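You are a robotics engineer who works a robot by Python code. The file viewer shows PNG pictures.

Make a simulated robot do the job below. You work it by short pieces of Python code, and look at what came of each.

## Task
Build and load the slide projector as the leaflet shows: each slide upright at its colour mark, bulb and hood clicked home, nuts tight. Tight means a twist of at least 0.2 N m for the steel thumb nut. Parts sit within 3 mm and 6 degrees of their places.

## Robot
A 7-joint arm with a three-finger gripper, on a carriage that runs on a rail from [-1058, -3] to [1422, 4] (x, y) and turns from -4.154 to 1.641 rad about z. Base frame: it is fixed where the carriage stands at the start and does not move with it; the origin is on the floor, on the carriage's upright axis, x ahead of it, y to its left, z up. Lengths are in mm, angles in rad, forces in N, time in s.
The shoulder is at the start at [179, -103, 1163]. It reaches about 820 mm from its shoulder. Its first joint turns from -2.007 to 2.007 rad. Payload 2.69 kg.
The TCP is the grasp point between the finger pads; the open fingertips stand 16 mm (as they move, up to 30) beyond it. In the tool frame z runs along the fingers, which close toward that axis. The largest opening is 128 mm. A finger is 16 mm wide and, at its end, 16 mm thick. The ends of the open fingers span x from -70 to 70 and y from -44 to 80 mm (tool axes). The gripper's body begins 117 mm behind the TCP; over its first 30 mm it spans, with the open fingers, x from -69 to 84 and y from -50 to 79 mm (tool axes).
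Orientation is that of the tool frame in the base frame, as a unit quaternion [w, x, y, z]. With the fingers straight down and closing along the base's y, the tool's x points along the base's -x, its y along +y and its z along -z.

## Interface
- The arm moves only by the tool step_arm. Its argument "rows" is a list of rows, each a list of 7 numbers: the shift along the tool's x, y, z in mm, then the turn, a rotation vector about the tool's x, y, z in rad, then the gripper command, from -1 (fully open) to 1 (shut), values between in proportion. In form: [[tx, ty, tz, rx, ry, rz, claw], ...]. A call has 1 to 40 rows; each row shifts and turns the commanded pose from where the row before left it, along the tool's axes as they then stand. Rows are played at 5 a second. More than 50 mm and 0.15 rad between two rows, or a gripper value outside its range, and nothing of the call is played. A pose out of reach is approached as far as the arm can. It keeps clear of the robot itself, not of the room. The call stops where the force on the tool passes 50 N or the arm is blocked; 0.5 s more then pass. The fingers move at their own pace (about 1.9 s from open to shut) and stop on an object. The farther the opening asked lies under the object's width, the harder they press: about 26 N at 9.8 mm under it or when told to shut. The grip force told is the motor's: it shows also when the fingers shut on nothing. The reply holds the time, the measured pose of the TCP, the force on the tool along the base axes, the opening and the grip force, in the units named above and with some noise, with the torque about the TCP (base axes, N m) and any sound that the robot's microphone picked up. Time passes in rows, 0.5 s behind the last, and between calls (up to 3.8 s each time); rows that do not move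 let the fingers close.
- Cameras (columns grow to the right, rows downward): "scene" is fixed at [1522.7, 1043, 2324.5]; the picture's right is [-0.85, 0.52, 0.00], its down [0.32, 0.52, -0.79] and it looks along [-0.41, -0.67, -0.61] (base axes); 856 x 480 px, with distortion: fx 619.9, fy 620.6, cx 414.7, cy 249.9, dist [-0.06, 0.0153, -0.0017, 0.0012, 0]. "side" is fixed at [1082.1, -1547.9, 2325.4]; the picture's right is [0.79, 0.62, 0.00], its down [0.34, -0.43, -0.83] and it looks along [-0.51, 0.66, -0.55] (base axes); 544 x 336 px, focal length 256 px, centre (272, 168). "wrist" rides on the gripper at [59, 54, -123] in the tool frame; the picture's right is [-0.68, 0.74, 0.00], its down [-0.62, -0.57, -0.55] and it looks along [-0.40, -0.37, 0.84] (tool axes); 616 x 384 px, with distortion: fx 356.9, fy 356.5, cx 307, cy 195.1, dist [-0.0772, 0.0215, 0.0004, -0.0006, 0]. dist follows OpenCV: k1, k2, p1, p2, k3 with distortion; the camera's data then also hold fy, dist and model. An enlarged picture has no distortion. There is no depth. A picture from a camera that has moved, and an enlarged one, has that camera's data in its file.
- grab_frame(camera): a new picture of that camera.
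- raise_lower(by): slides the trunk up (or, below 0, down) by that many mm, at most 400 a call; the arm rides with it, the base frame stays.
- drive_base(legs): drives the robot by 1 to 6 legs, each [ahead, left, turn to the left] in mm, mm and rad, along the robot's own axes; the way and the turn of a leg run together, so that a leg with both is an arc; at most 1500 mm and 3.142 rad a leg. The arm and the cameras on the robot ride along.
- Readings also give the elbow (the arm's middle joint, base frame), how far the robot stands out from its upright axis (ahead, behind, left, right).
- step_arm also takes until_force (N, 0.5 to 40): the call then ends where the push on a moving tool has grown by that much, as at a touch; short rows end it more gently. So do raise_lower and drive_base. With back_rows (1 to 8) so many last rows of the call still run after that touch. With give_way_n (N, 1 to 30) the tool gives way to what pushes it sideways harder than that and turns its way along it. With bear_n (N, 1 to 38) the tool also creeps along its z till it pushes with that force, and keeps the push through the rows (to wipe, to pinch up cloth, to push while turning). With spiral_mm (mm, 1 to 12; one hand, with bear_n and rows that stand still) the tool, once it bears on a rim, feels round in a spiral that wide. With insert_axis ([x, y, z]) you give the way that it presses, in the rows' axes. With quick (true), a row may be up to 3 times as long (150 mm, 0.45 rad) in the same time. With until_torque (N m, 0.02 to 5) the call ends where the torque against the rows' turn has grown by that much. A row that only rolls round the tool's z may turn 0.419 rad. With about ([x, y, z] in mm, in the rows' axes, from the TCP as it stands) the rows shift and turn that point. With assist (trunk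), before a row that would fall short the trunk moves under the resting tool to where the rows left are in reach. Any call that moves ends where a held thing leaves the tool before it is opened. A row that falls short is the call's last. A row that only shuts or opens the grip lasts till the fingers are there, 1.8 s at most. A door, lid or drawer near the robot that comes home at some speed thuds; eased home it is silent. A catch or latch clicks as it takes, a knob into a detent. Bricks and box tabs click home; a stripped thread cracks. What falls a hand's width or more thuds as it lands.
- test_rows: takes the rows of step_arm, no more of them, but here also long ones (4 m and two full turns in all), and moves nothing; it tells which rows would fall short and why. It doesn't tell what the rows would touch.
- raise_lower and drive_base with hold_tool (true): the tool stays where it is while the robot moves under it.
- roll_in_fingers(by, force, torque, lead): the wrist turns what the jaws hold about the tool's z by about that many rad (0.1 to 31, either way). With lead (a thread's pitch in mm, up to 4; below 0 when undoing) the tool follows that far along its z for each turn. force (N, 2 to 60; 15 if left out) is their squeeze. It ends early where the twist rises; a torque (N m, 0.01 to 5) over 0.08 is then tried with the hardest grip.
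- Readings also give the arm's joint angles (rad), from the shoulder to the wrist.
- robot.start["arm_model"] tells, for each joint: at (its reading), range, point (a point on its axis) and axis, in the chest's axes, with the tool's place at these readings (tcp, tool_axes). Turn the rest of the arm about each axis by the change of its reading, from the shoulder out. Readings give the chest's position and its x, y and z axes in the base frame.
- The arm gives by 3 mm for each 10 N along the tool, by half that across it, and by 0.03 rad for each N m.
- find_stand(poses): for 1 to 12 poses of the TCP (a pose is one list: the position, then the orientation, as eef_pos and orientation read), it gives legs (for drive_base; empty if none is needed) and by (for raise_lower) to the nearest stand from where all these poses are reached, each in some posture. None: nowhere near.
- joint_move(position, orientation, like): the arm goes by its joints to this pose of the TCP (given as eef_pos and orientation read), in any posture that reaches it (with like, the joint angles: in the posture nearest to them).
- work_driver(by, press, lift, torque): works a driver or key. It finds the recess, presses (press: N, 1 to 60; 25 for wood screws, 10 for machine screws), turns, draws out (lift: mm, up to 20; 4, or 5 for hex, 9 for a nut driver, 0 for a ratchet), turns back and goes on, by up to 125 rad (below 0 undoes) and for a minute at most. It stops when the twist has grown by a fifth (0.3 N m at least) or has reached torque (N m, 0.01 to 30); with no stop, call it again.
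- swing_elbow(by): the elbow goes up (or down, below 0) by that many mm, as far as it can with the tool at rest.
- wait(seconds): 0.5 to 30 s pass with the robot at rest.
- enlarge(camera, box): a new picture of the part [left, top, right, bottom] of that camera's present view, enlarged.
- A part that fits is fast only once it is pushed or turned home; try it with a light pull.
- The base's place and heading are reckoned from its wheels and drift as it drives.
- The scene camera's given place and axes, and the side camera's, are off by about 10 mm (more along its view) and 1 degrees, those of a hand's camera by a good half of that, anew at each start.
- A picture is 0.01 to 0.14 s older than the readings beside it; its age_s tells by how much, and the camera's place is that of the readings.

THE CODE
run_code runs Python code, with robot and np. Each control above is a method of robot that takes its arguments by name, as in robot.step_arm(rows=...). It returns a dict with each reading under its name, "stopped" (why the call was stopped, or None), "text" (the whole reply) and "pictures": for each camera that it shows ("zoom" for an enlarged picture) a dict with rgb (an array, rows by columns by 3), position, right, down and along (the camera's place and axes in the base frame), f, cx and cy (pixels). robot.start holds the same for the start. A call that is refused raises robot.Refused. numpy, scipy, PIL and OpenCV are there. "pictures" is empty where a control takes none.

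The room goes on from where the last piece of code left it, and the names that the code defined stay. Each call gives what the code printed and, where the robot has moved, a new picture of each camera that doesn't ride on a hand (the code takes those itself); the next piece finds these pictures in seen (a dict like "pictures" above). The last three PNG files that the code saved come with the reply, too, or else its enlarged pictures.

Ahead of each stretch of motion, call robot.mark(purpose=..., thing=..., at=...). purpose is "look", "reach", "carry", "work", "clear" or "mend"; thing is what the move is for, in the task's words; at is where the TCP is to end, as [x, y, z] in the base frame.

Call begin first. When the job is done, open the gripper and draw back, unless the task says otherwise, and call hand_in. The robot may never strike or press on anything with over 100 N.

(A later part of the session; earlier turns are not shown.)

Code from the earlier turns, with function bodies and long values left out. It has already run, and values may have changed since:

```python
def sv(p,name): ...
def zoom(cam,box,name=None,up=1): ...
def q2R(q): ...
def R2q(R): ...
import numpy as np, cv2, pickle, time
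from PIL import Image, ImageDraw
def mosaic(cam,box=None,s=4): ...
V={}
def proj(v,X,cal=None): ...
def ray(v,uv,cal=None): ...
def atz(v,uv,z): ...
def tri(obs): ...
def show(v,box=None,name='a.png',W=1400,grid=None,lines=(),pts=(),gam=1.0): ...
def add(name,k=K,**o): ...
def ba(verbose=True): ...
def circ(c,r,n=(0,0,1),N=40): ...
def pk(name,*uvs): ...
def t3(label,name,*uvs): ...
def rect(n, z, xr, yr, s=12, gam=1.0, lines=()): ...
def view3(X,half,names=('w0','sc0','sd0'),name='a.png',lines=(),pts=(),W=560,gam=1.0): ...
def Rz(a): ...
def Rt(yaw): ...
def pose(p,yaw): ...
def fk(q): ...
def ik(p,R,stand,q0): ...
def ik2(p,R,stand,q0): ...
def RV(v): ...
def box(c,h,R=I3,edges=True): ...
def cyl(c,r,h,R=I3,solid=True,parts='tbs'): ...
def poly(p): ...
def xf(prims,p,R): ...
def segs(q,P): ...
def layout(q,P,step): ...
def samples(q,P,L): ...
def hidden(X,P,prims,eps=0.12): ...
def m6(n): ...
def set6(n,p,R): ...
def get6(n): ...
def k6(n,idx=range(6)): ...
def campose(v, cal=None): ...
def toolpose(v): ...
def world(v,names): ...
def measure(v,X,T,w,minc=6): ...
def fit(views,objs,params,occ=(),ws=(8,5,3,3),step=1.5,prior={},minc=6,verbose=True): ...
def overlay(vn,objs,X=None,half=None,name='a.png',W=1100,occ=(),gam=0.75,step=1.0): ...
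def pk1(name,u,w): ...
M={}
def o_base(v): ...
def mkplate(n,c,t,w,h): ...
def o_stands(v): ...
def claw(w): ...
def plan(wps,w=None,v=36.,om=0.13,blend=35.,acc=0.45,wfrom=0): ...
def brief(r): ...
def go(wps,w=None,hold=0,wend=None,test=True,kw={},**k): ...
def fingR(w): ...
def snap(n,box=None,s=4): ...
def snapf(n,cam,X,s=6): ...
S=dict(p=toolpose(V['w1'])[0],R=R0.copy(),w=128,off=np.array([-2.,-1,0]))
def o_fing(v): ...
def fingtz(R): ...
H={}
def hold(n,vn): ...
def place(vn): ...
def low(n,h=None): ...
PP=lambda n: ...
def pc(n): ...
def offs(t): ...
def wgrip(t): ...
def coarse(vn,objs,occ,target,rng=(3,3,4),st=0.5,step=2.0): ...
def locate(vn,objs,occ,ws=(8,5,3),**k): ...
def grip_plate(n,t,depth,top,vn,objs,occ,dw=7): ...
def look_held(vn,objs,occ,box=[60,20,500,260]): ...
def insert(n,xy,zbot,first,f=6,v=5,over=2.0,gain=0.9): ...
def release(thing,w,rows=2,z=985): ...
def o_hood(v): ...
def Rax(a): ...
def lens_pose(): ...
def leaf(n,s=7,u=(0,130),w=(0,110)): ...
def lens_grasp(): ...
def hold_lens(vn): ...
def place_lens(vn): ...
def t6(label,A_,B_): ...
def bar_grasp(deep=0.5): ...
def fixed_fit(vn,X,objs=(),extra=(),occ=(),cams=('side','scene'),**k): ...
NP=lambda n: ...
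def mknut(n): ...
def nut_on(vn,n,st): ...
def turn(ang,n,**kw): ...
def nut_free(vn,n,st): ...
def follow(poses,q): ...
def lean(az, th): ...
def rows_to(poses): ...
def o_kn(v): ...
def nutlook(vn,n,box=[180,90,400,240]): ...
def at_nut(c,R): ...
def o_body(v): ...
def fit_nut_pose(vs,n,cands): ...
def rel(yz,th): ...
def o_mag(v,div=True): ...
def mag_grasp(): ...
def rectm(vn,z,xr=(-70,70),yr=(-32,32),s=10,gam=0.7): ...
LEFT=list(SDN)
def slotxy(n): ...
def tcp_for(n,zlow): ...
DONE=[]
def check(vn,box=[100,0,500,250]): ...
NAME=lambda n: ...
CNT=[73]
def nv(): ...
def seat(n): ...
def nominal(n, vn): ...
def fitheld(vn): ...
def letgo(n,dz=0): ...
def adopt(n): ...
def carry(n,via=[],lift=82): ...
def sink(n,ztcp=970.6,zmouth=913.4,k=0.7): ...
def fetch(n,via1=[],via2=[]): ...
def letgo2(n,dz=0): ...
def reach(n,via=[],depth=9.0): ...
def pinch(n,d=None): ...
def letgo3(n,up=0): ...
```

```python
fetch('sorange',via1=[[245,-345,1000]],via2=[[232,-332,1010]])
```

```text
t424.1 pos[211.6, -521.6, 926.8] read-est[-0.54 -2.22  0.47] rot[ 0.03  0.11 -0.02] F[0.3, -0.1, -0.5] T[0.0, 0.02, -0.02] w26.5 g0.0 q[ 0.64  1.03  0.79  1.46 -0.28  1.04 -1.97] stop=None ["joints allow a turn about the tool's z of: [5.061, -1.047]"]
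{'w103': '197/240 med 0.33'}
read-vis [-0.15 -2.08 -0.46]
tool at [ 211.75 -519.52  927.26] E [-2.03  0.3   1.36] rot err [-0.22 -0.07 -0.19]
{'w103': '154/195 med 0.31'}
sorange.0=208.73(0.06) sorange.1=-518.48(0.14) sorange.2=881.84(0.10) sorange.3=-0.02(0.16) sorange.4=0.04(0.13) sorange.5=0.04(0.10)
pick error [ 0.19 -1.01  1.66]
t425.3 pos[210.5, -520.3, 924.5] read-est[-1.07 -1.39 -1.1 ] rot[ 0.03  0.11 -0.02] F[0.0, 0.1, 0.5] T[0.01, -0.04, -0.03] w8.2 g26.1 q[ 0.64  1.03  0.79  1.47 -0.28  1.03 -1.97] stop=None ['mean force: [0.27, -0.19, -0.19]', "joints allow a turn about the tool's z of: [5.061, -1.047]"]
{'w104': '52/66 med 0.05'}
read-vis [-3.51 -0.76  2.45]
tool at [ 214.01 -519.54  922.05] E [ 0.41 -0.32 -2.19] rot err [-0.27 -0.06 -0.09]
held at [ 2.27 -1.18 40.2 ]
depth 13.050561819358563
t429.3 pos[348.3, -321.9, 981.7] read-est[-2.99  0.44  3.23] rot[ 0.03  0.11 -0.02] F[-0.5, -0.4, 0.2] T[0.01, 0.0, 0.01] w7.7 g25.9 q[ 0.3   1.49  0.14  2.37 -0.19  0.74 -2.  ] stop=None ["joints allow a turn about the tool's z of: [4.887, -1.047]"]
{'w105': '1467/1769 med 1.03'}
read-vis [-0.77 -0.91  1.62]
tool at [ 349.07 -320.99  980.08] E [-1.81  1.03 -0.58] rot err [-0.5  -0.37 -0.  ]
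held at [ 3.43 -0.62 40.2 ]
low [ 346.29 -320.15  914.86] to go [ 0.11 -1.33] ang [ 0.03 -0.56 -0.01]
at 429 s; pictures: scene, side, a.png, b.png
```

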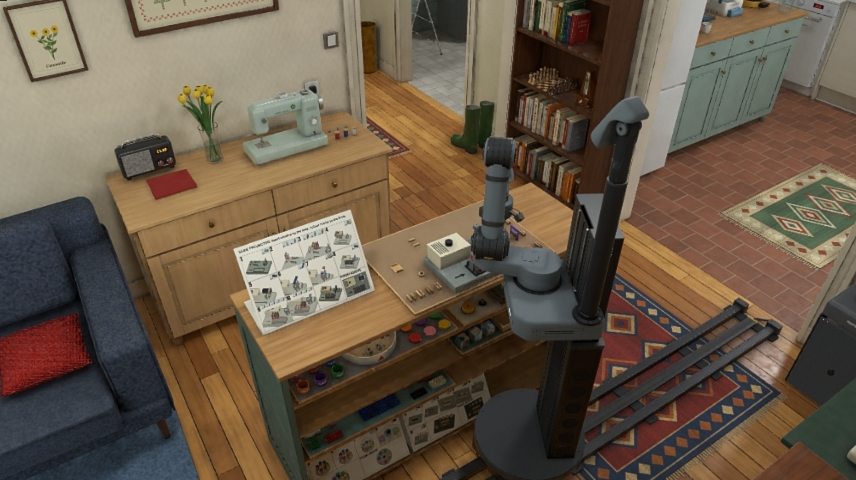

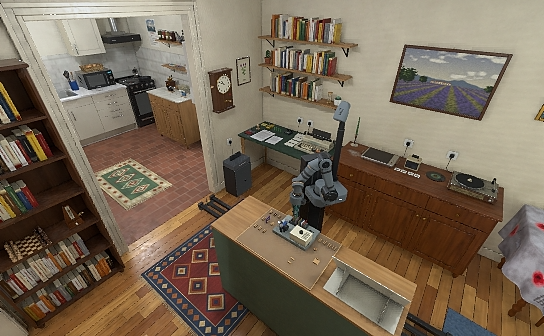

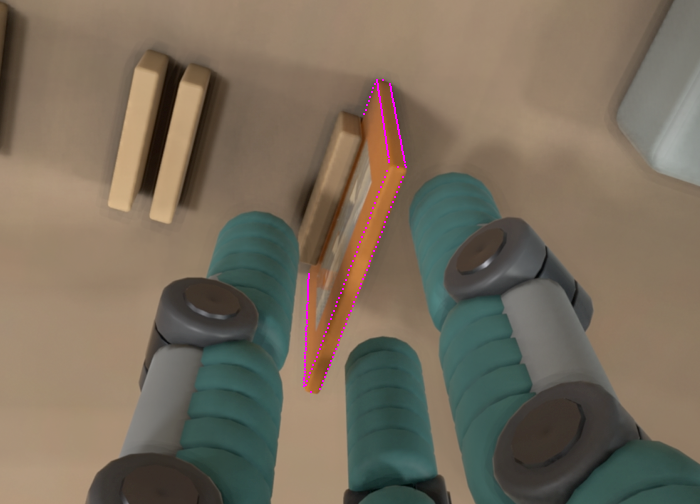

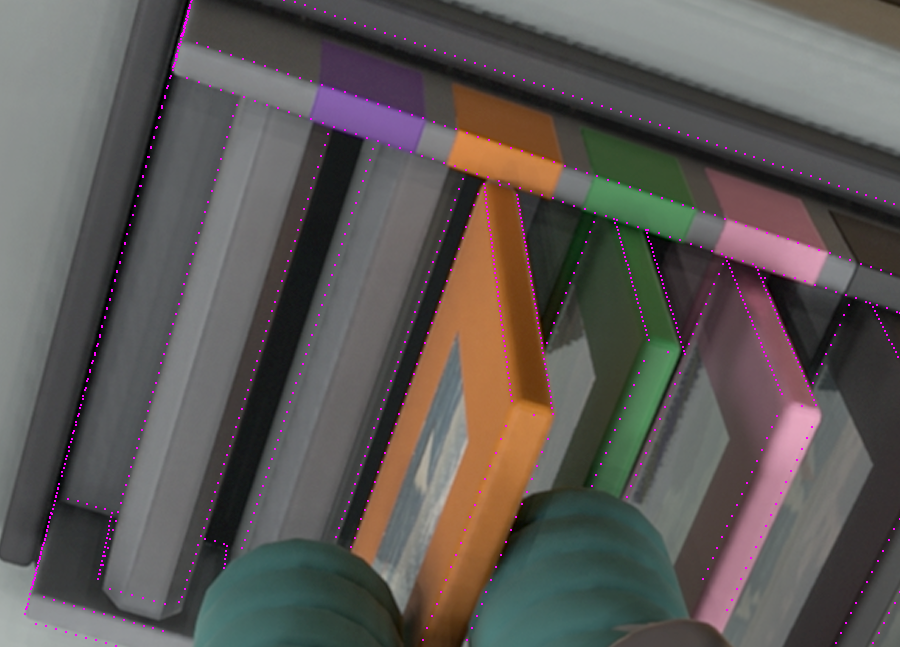

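```python
n='sorange';p_,R_=toolpose(V['w105'])
for hz in (43.1,):
    H['p']=np.array([3.4,-0.6,hz]);place('w105');M[n+'.1']-=0.8;fitheld('w105');hold(n,'w105');print(low(n),slotxy(n)-low(n)[:2])
sv=get6(n)
fit(['w105'],[n],k6(n),occ=['fing'],ws=(4,3,3),prior={n+'.0':.6,n+'.1':1,n+'.2':3,n+'.3':.002,n+'.4':.008,n+'.5':.003});print(low(n))
set6(n,*sv)
a=overlay('w105',['mag',n],X=low(n)+[0,25,0],half=8,occ=['fing'],name=None,W=600,gam=0.6,step=0.3)
b=overlay('w105',['mag',n],X=low(n)+[0,25,50],half=8,occ=['fing'],name=None,W=600,gam=0.6,step=0.3)
im=Image.new('RGB',(1200,a.size[1]));im.paste(a,(0,0));im.paste(b,(600,0));im.save('b.png')
```

```text
held at [ 2.7  -0.99 43.1 ]
[ 346.73 -320.84  911.96] [-0.32 -0.64]
{'w105': '112/122 med 0.44'}
sorange.0=346.42(0.27) sorange.1=-320.69(0.46) sorange.2=937.47(1.44) sorange.3=0.11(0.11) sorange.4=-0.53(0.13) sorange.5=0.05(0.14)
[ 346.65 -320.64  912.47]
at 429 s; pictures: b.png
```

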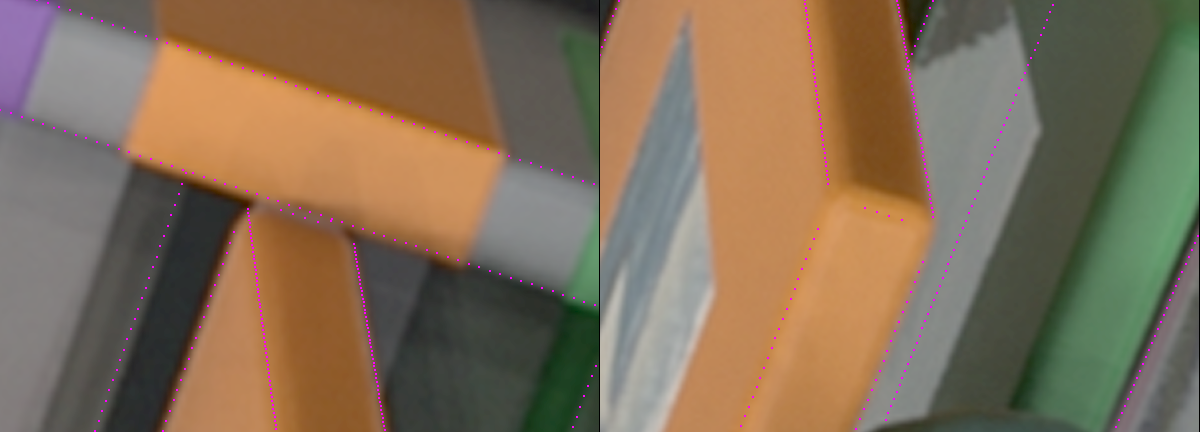

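```python
M['sorange.1']+=0.08
r=sink('sorange',k=0.0,ztcp=971.6)
```

```text
d [-0.32 -0.72] dE [ 0.28 -0.75  0.4 ]
t430.7 pos[348.7, -323.4, 973.6] read-est[-0.05 -1.68  2.32] rot[ 0.    0.   -0.02] F[-0.6, 0.5, -0.6] T[0.01, 0.0, -0.02] w7.7 g25.4 q[ 0.3   1.49  0.17  2.37 -0.18  0.69 -1.98] stop=None ["joints allow a turn about the tool's z of: [4.887, -1.047]"]
{'w106': '1408/1742 med 0.96'}
read-vis [-0.54 -0.62  2.34]
tool at [ 349.24 -322.78  971.26] E [-1.32 -0.04 -0.61] rot err [-0.55 -0.33 -0.07]
held at [ 2.7  -0.93 43.11]
low [ 346.88 -322.75  903.13] to go [-0.47  1.27] ang [-0.22 -0.46 -0.05]
tip above neighbour 2.8556713239812552
at 431 s; pictures: scene, side, b.png
```

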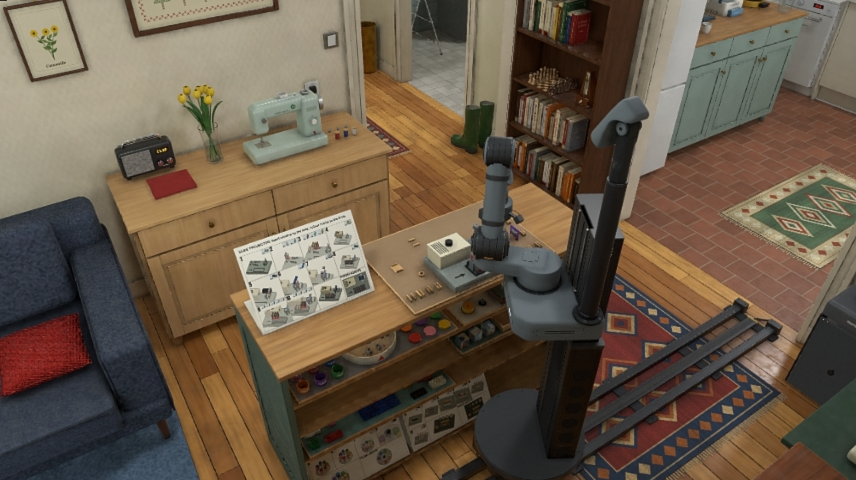

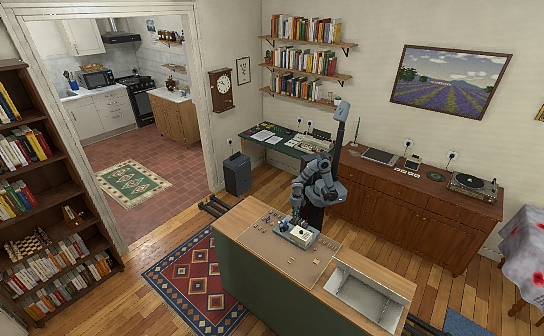

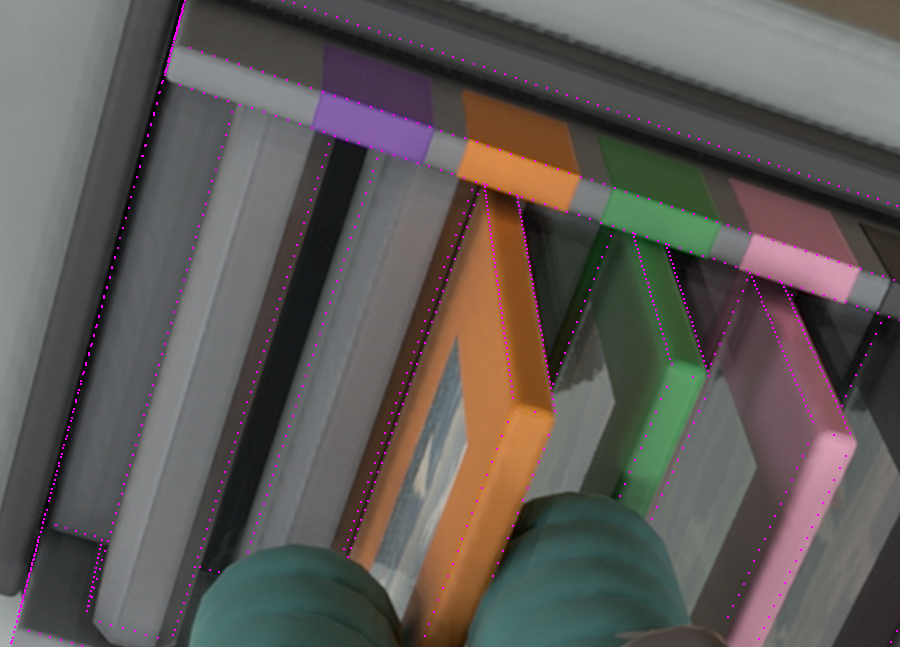

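```python
letgo3('sorange')
```

```text
t431.5 pos[348.8, -323.3, 973.6] read-est[-0.44 -0.52  2.34] rot[-0.03 -0.11 -0.02] F[-0.4, -0.4, -0.7] T[0.02, 0.0, 0.03] w16.5 g0.0 q[ 0.3   1.49  0.17  2.37 -0.18  0.69 -1.98] stop=None ['mean force: [0.05, 0.15, 0.18]', "joints allow a turn about the tool's z of: [4.887, -1.047]"]
{'w107': '875/996 med 0.82'}
read-vis [-0.75 -0.68  1.23]
tool at [ 349.55 -322.62  972.37] E [-1.    0.13  0.5 ] rot err [-0.43 -0.14 -0.04]
{'w107': '93/98 med 0.35'}
sorange.0=347.01(0.19) sorange.1=-321.31(0.27) sorange.2=915.02(1.05) sorange.3=0.00(0.17) sorange.4=0.04(0.41) sorange.5=-0.22(0.15)
at 432 s; pictures: scene, side, b.png
```

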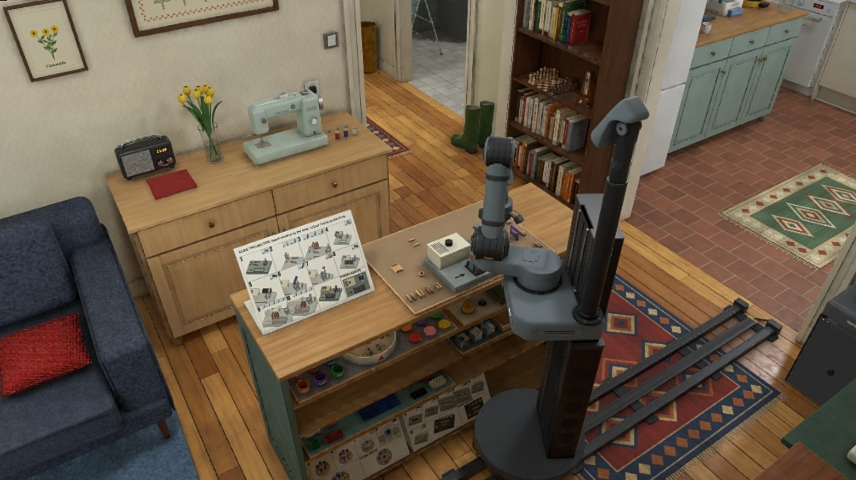

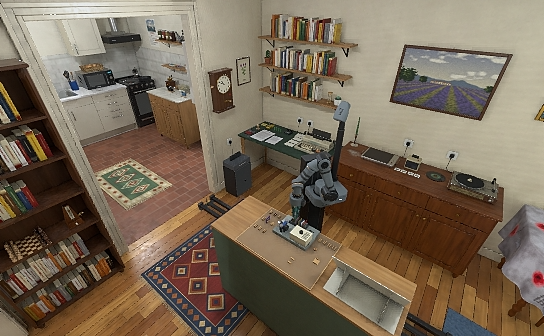

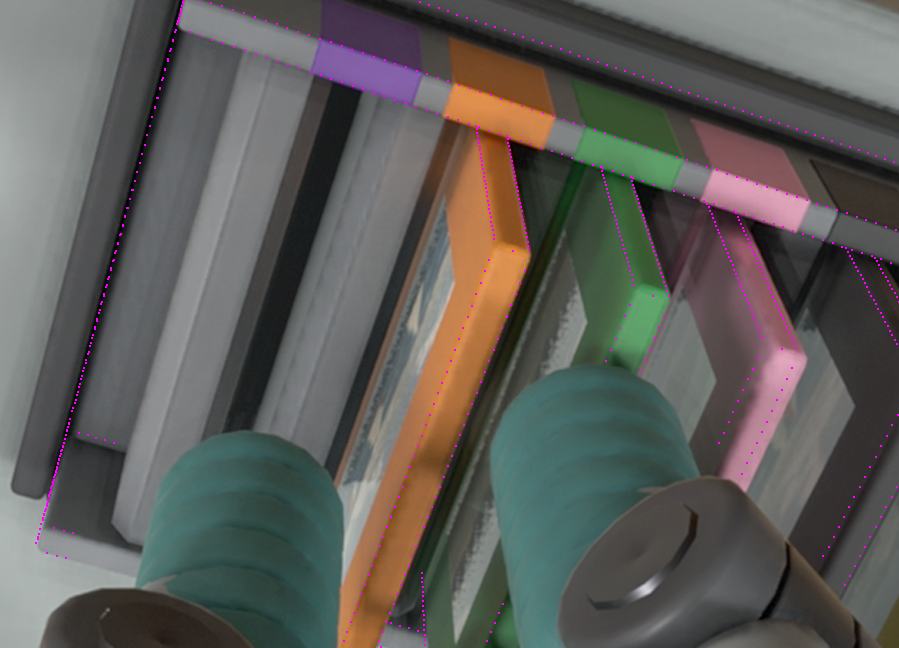

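```python
def pinch(n,d=None):
    vp='w%d'%(CNT[0]-1);r0=np.array(S['last']['eef_pos']);p0=S['p'].copy()
    r=go([] if d is None else [(S['p']+d,None)],hold=3,wend=2.3,v=8,test=False);assert 6.0<r['grip_width']<10.5 and r['grip_force']>10
    vn=nv();snap(vn,[130,40,490,300],s=4)
    for i in range(3): M[f'{vn}.{i+3}']=M[f'{vp}.{i+3}']
    if d is not None:
        dd=0.6*(p0+np.array(r['eef_pos'])-r0-S['p'])
        for i in range(3): M[f'{vn}.{i}']=float(dd[i])
        adopt(vn)
    H['n']=n;fitheld(vn);hold(n,vn);LEFT.remove(n);print('depth',907-(S['p'][2]-28.1))
fetch('spurple',via1=[[250,-340,1000]],via2=[[235,-332,1010]])
```

```text
t434.3 pos[167.6, -424.1, 925.6] read-est[-2.    0.17 -1.1 ] rot[-0.03 -0.11 -0.02] F[0.1, 0.6, -1.2] T[-0.04, 0.0, 0.0] w26.8 g0.1 q[ 0.67  1.23  0.66  1.73 -0.23  0.87 -2.15] stop=None ["joints allow a turn about the tool's z of: [5.236, -0.873]"]
{'w108': '278/366 med 0.84'}
read-vis [ 0.17 -0.97  0.21]
tool at [ 167.43 -423.13  925.39] E [-3.17  1.27 -0.81] rot err [-0.4  -0.06 -0.14]
{'w108': '152/195 med 0.38'}
spurple.0=165.50(0.06) spurple.1=-423.34(0.15) spurple.2=881.45(0.10) spurple.3=-0.00(0.16) spurple.4=0.04(0.13) spurple.5=0.11(0.10)
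pick error [-0.88  0.13 -0.21]
t435.7 pos[167.8, -424.1, 925.6] read-est[ 0.37 -0.97  0.21] rot[-0.03 -0.11 -0.02] F[0.8, 0.1, 0.4] T[-0.01, -0.01, 0.0] w8.2 g26.2 q[ 0.67  1.23  0.66  1.73 -0.23  0.87 -2.15] stop=None ['mean force: [0.09, 0.11, -0.05]', "joints allow a turn about the tool's z of: [5.236, -0.873]"]
held at [ 2.36 -1.42 43.95]
depth 9.707864976143469
t439.3 pos[335.7, -322.7, 984.0] read-est[ 0.34 -1.95  0.31] rot[-0.11  0.03  0.09] F[-0.7, -0.3, 0.7] T[-0.02, -0.01, 0.0] w7.4 g26.5 q[ 0.35  1.47  0.13  2.35 -0.2   0.77 -2.04] stop=None ["joints allow a turn about the tool's z of: [5.061, -1.047]"]
{'w110': '1365/1745 med 0.86'}
read-vis [-0.5  -0.72  1.01]
tool at [ 336.2  -321.98  982.99] E [-2.33  0.04 -1.51] rot err [-0.59 -0.31 -0.09]
held at [ 2.33 -1.48 43.94]
low [ 333.85 -322.54  914.03] to go [-0.05  1.06] ang [ 0.01 -0.41 -0.07]
at 439 s; pictures: scene, side, a.png, b.png
```

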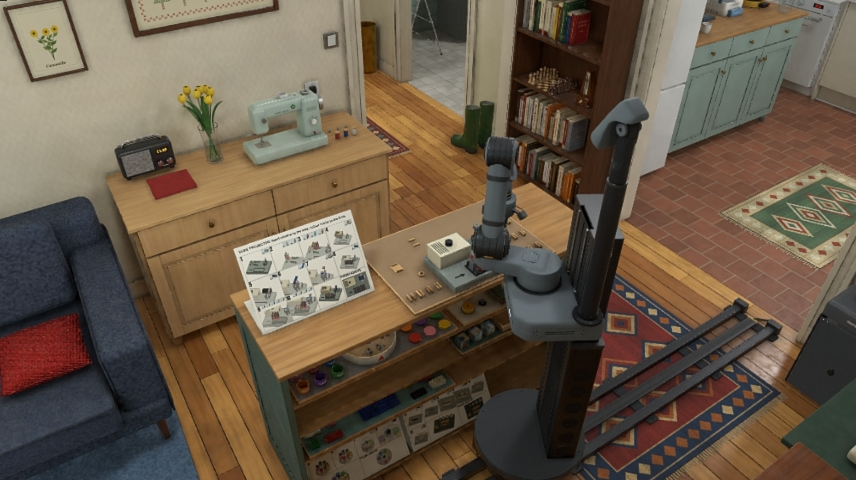

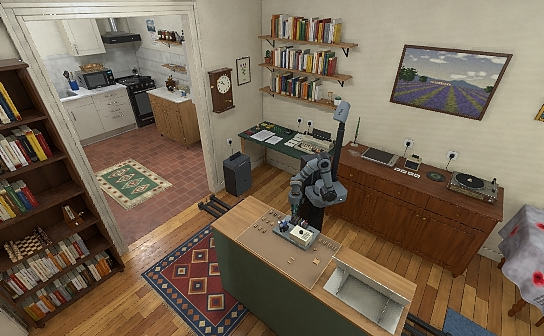

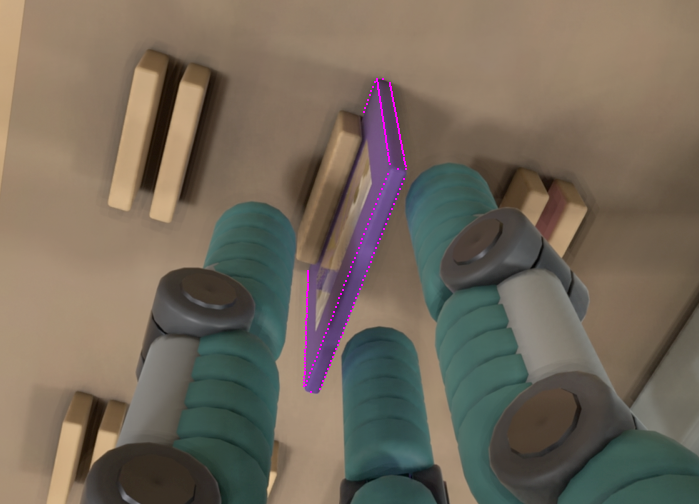

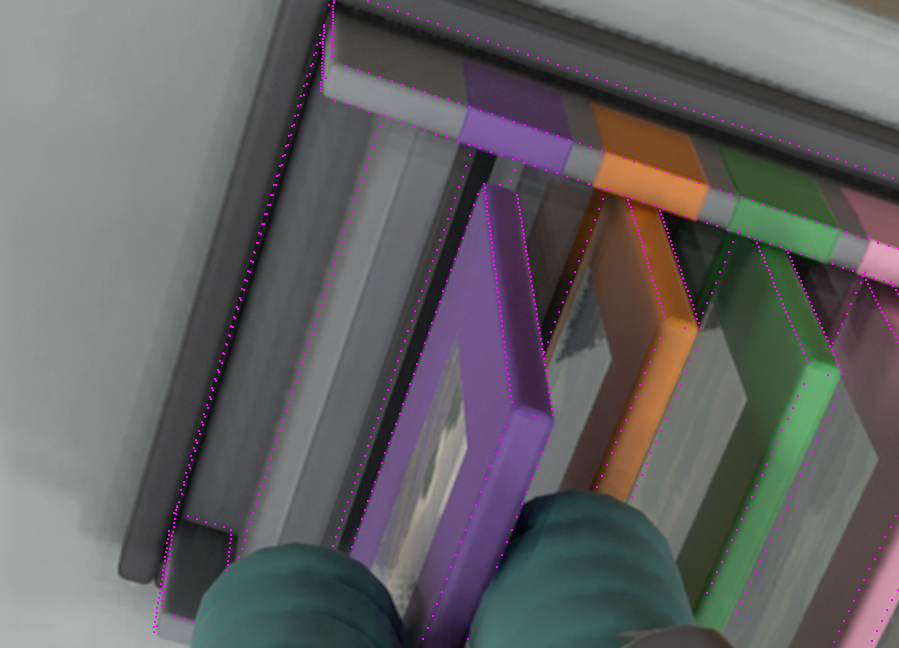

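```python
M['spurple.1']+=0.15
r=sink('spurple',k=0.4,ztcp=971.6)
```

```text
d [-0.38  0.83] dE [0.82 0.19 1.27]
t440.4 pos[335.4, -320.7, 972.8] read-est[-0.43  0.45  2.22] rot[-0.11  0.03  0.09] F[0.1, -0.6, -0.3] T[-0.01, -0.04, 0.01] w7.4 g25.9 q[ 0.35  1.48  0.16  2.37 -0.18  0.7  -2.03] stop=None ["joints allow a turn about the tool's z of: [5.061, -1.047]"]
{'w111': '1265/1611 med 0.81'}
read-vis [-0.89  0.06  1.93]
tool at [ 336.29 -320.76  970.87] E [-1.87  0.43 -1.22] rot err [-0.44 -0.32 -0.04]
held at [ 2.3  -1.43 43.95]
low [ 334.03 -321.21  901.92] to go [-0.22 -0.27] ang [-0.06 -0.48 -0.03]
tip above neighbour 2.474802119787114
at 440 s; pictures: scene, side, b.png
```

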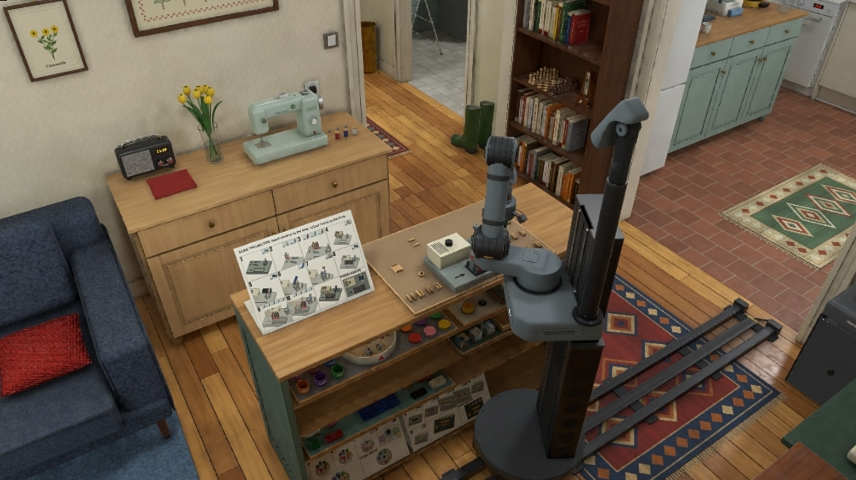

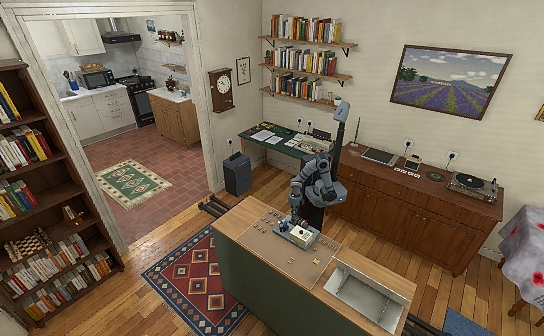

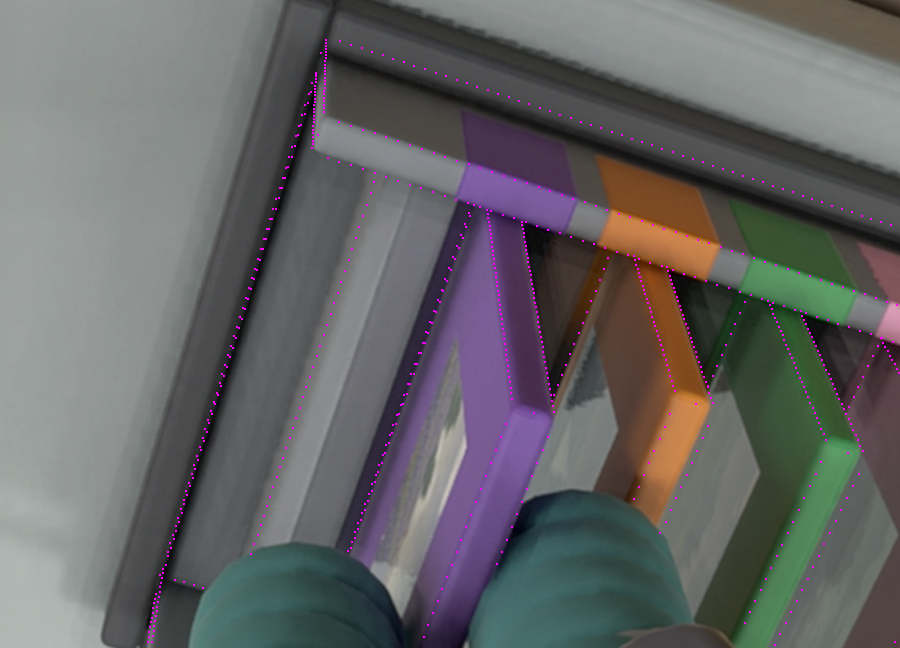

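```python
letgo3('spurple')
```

```text
t441.2 pos[335.5, -320.5, 972.9] read-est[-0.79  0.26  2.03] rot[-0.11  0.03 -0.02] F[0.5, -0.4, 0.0] T[0.01, 0.02, -0.02] w16.9 g0.1 q[ 0.35  1.48  0.16  2.37 -0.18  0.7  -2.03] stop=None ['mean force: [0.07, -0.25, -0.17]', "joints allow a turn about the tool's z of: [5.061, -1.047]"]
{'w112': '646/763 med 0.66'}
read-vis [-1.06  0.1   0.95]
tool at [ 336.56 -320.6   971.95] E [-1.59  0.59 -0.15] rot err [-0.28 -0.15 -0.02]
{'w112': '85/94 med 0.75'}
spurple.0=334.26(0.20) spurple.1=-321.30(0.27) spurple.2=913.72(1.07) spurple.3=0.01(0.17) spurple.4=-0.23(0.44) spurple.5=-0.43(0.19)
at 441 s; pictures: scene, side, b.png
```

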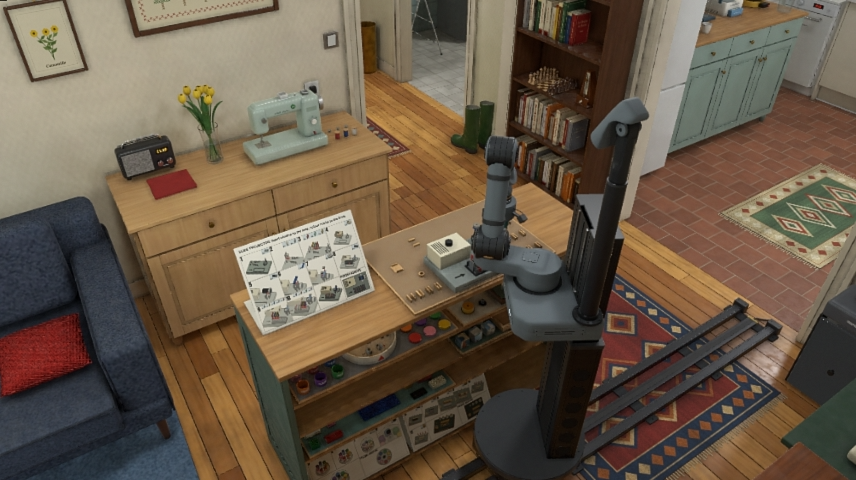

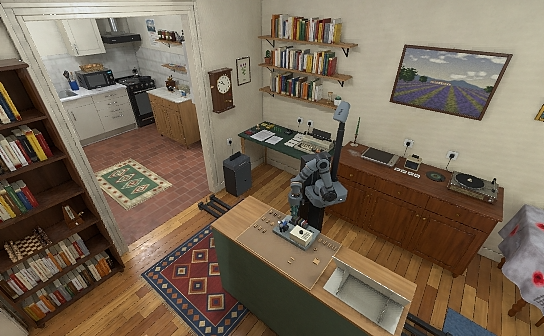

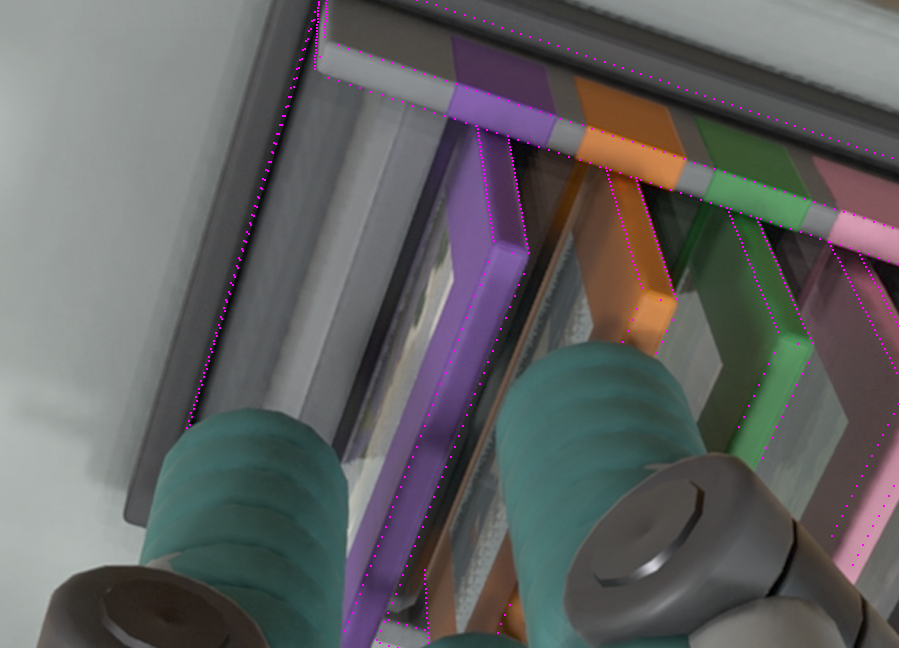

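```python
p=S['p'].copy();e_=[270.,-330.,1100.]
robot.mark(purpose='clear',thing='purple slide',at=e_)
r=go([(p+[-2,0,50],None),(e_,None)],w=128,wfrom=35,v=[22,32],blend=35,hold=3)
snap('wF',[0,0,616,384],s=4)
locate('wF',['base','hood','mag0']+DONE,['fing','lens','bar'],verbose='short')
overlay('wF',[],name='a.png',W=1400)
overlay('wF',['mag0']+DONE,X=[384,-321,925],half=85,occ=['fing'],name='b.png',W=1300)
```

```text
t443.3 pos[268.4, -332.0, 1102.3] read-est[-1.6 -2.   2.3] rot[0.   0.   0.09] F[-0.9, -0.2, 0.2] T[0.0, -0.02, -0.01] w128.0 g0.0 q[ 0.58  1.37 -0.01  1.95 -0.41  1.42 -2.37] stop=None ['mean force: [-0.01, -0.34, 0.24]', "joints allow a turn about the tool's z of: [5.411, -0.698]"]
{'wF': '1848/2120 med 0.79'}
read-vis [-3.03 -0.91  1.13]
at 443 s; pictures: scene, side, a.png, b.png
```

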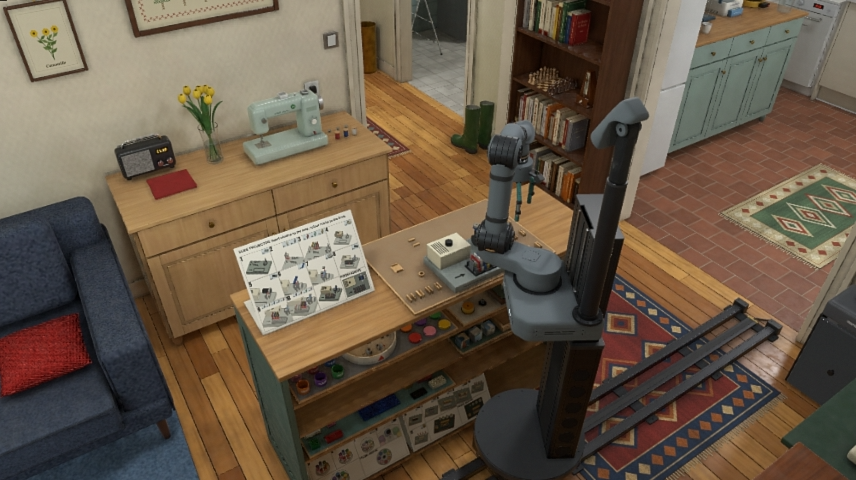

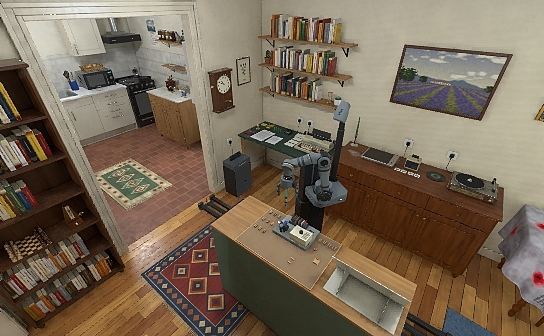

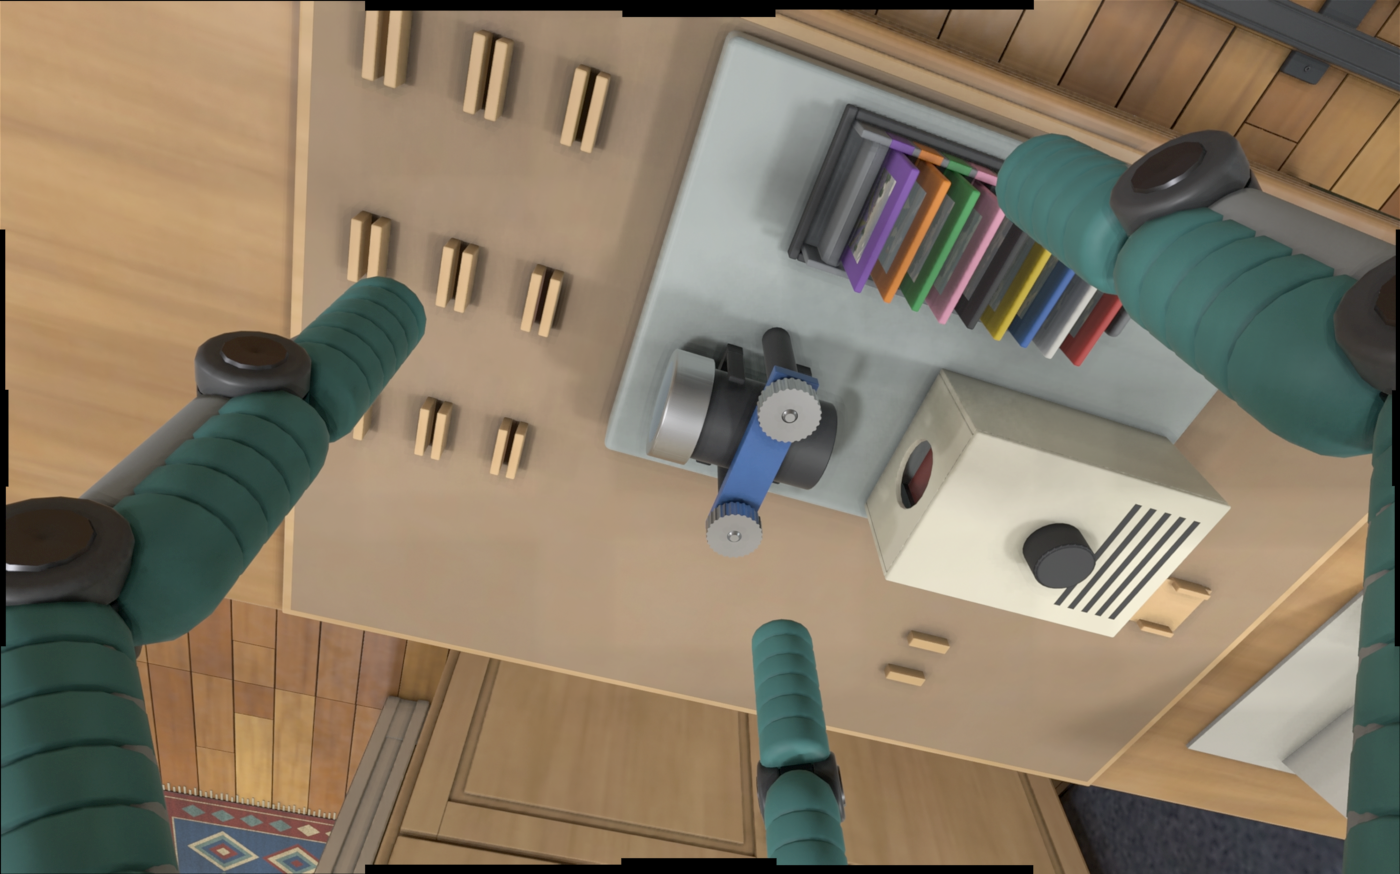

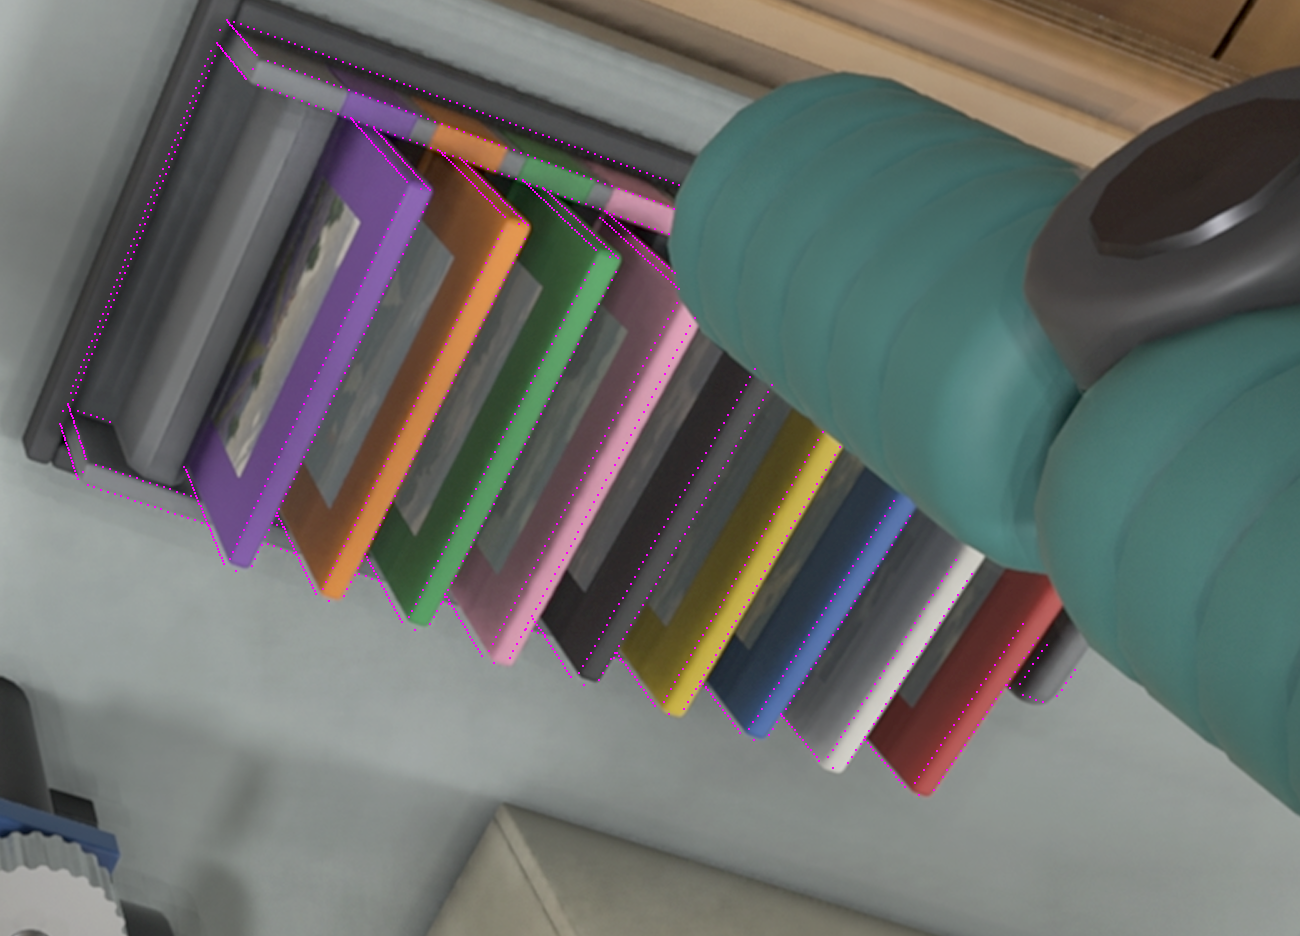

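```python
for n in DONE:
    fit(['wF','w112'],[n],k6(n),occ=['fing','mag0']+DONE,ws=(5,3,3),prior={n+'.0':.5,n+'.1':1,n+'.2':3,n+'.3':.01,n+'.4':.02,n+'.5':.01},verbose=False)
    print(n,'off',np.round(m6(n)[:3]-np.r_[slotxy(n),915.0],1),'deg',np.round(np.degrees(m6(n)[3:]),1))
a=robot.enlarge(camera='scene',box=[225,200,385,340])['pictures']['zoom']['rgb']
b=robot.enlarge(camera='side',box=[250,200,340,270])['pictures']['zoom']['rgb']
c=robot.enlarge(camera='scene',box=[300,255,385,320])['pictures']['zoom']['rgb']
Image.fromarray(a).resize((a.shape[1]*2,a.shape[0]*2),Image.LANCZOS).save('a.png')
Image.fromarray(b).resize((b.shape[1]*2,b.shape[0]*2),Image.LANCZOS).save('b.png')
Image.fromarray(c).resize((c.shape[1]*3//2,c.shape[0]*3//2),Image.LANCZOS).save('c.png')
```

```text
sred off [-0.   0.6  0.9] deg [ 0.2 -0.2 -0.2]
swhite off [-1.3 -0.4  1.5] deg [ 0.1 -0.1 -0.3]
sblue off [0.2 0.5 0. ] deg [ 0.5  0.2 -0.5]
syellow off [-0.6  0.1  1.3] deg [ 0.1 -0.1  0.5]
sblack off [ 0.2  0.8 -0.2] deg [ 0.1 -0.1  0.1]
spink off [ 0.2 -0.7  0.3] deg [0.1 0.  0.3]
sgreen off [ 0.2  0.6 -0.4] deg [0.2 0.1 0.4]
sorange off [ 0.5  0.6 -0.1] deg [ 0.2  0.1 -0. ]
spurple off [0.2 0.7 0.7] deg [ 0.1 -0.5 -0.5]
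at 443 s; pictures: a.png, b.png, c.png
```

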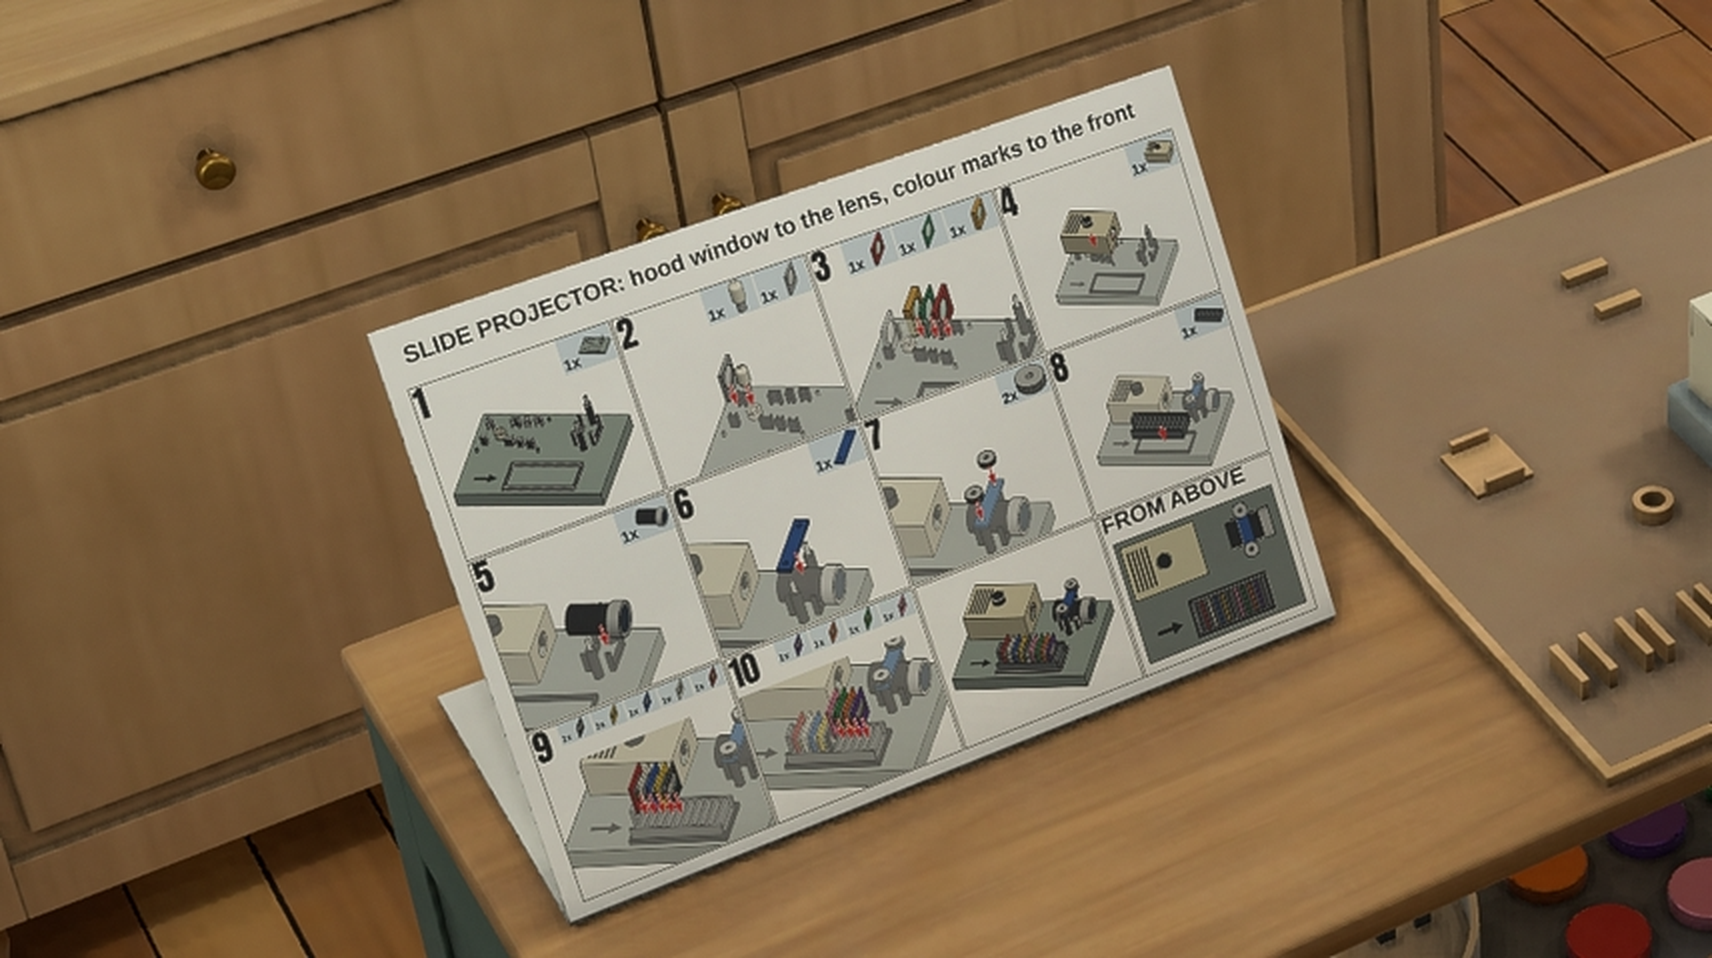

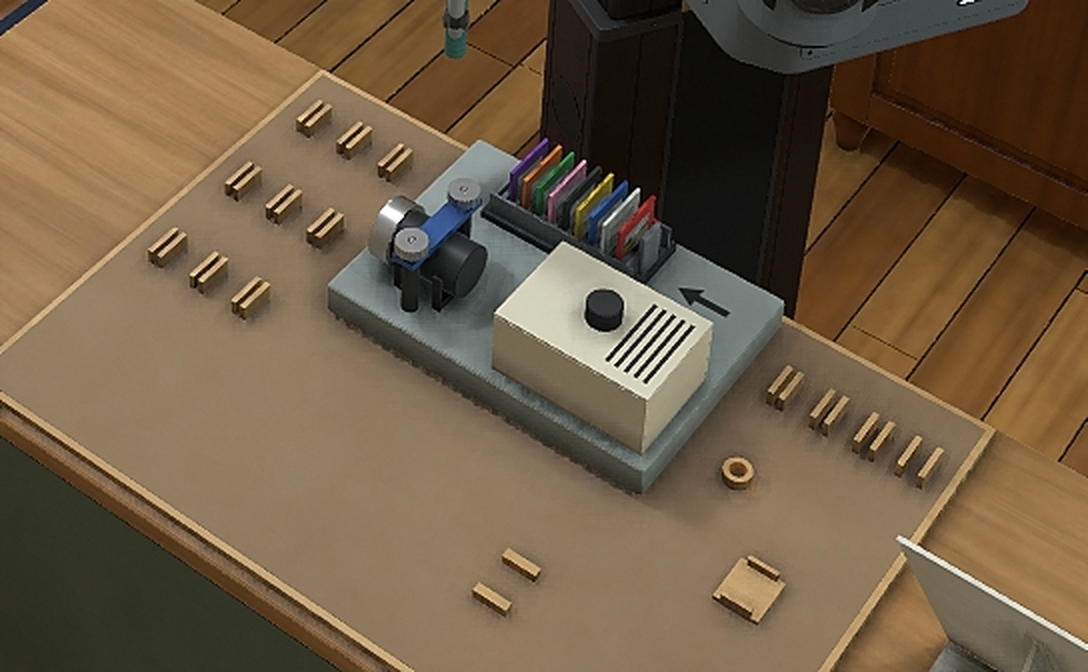

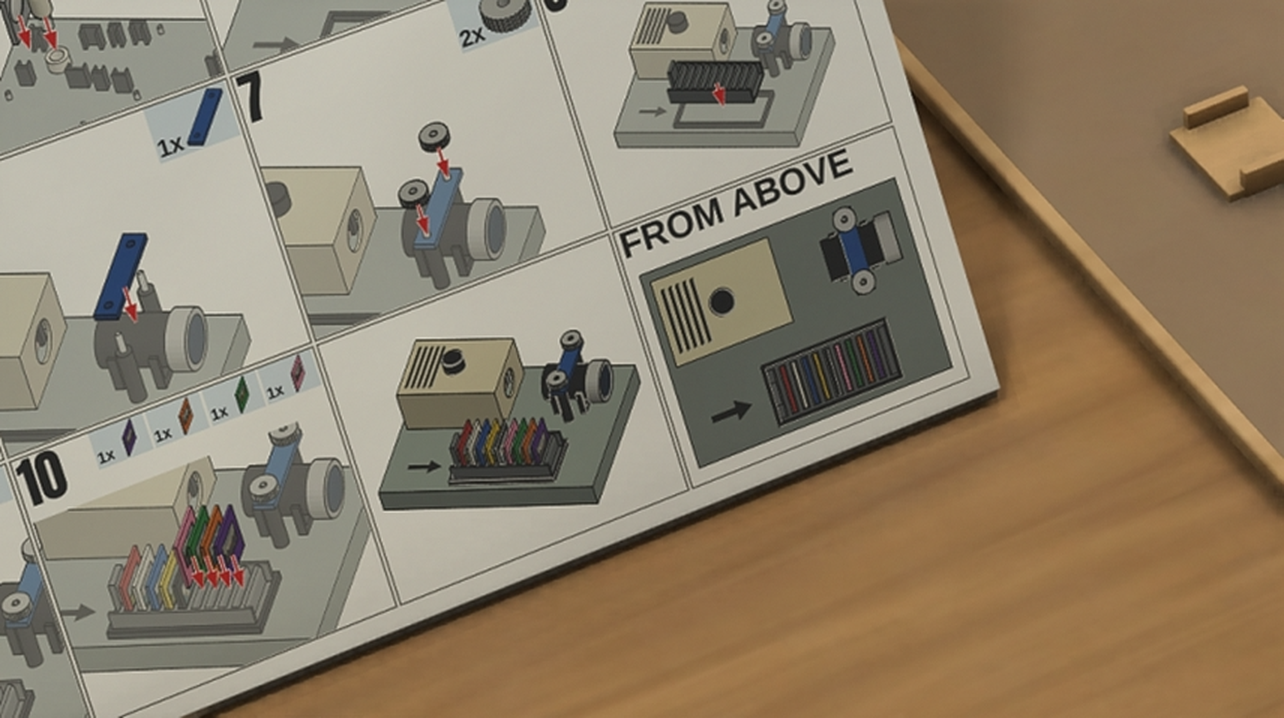

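Request:
hand_in()

```text
Handed in.
```

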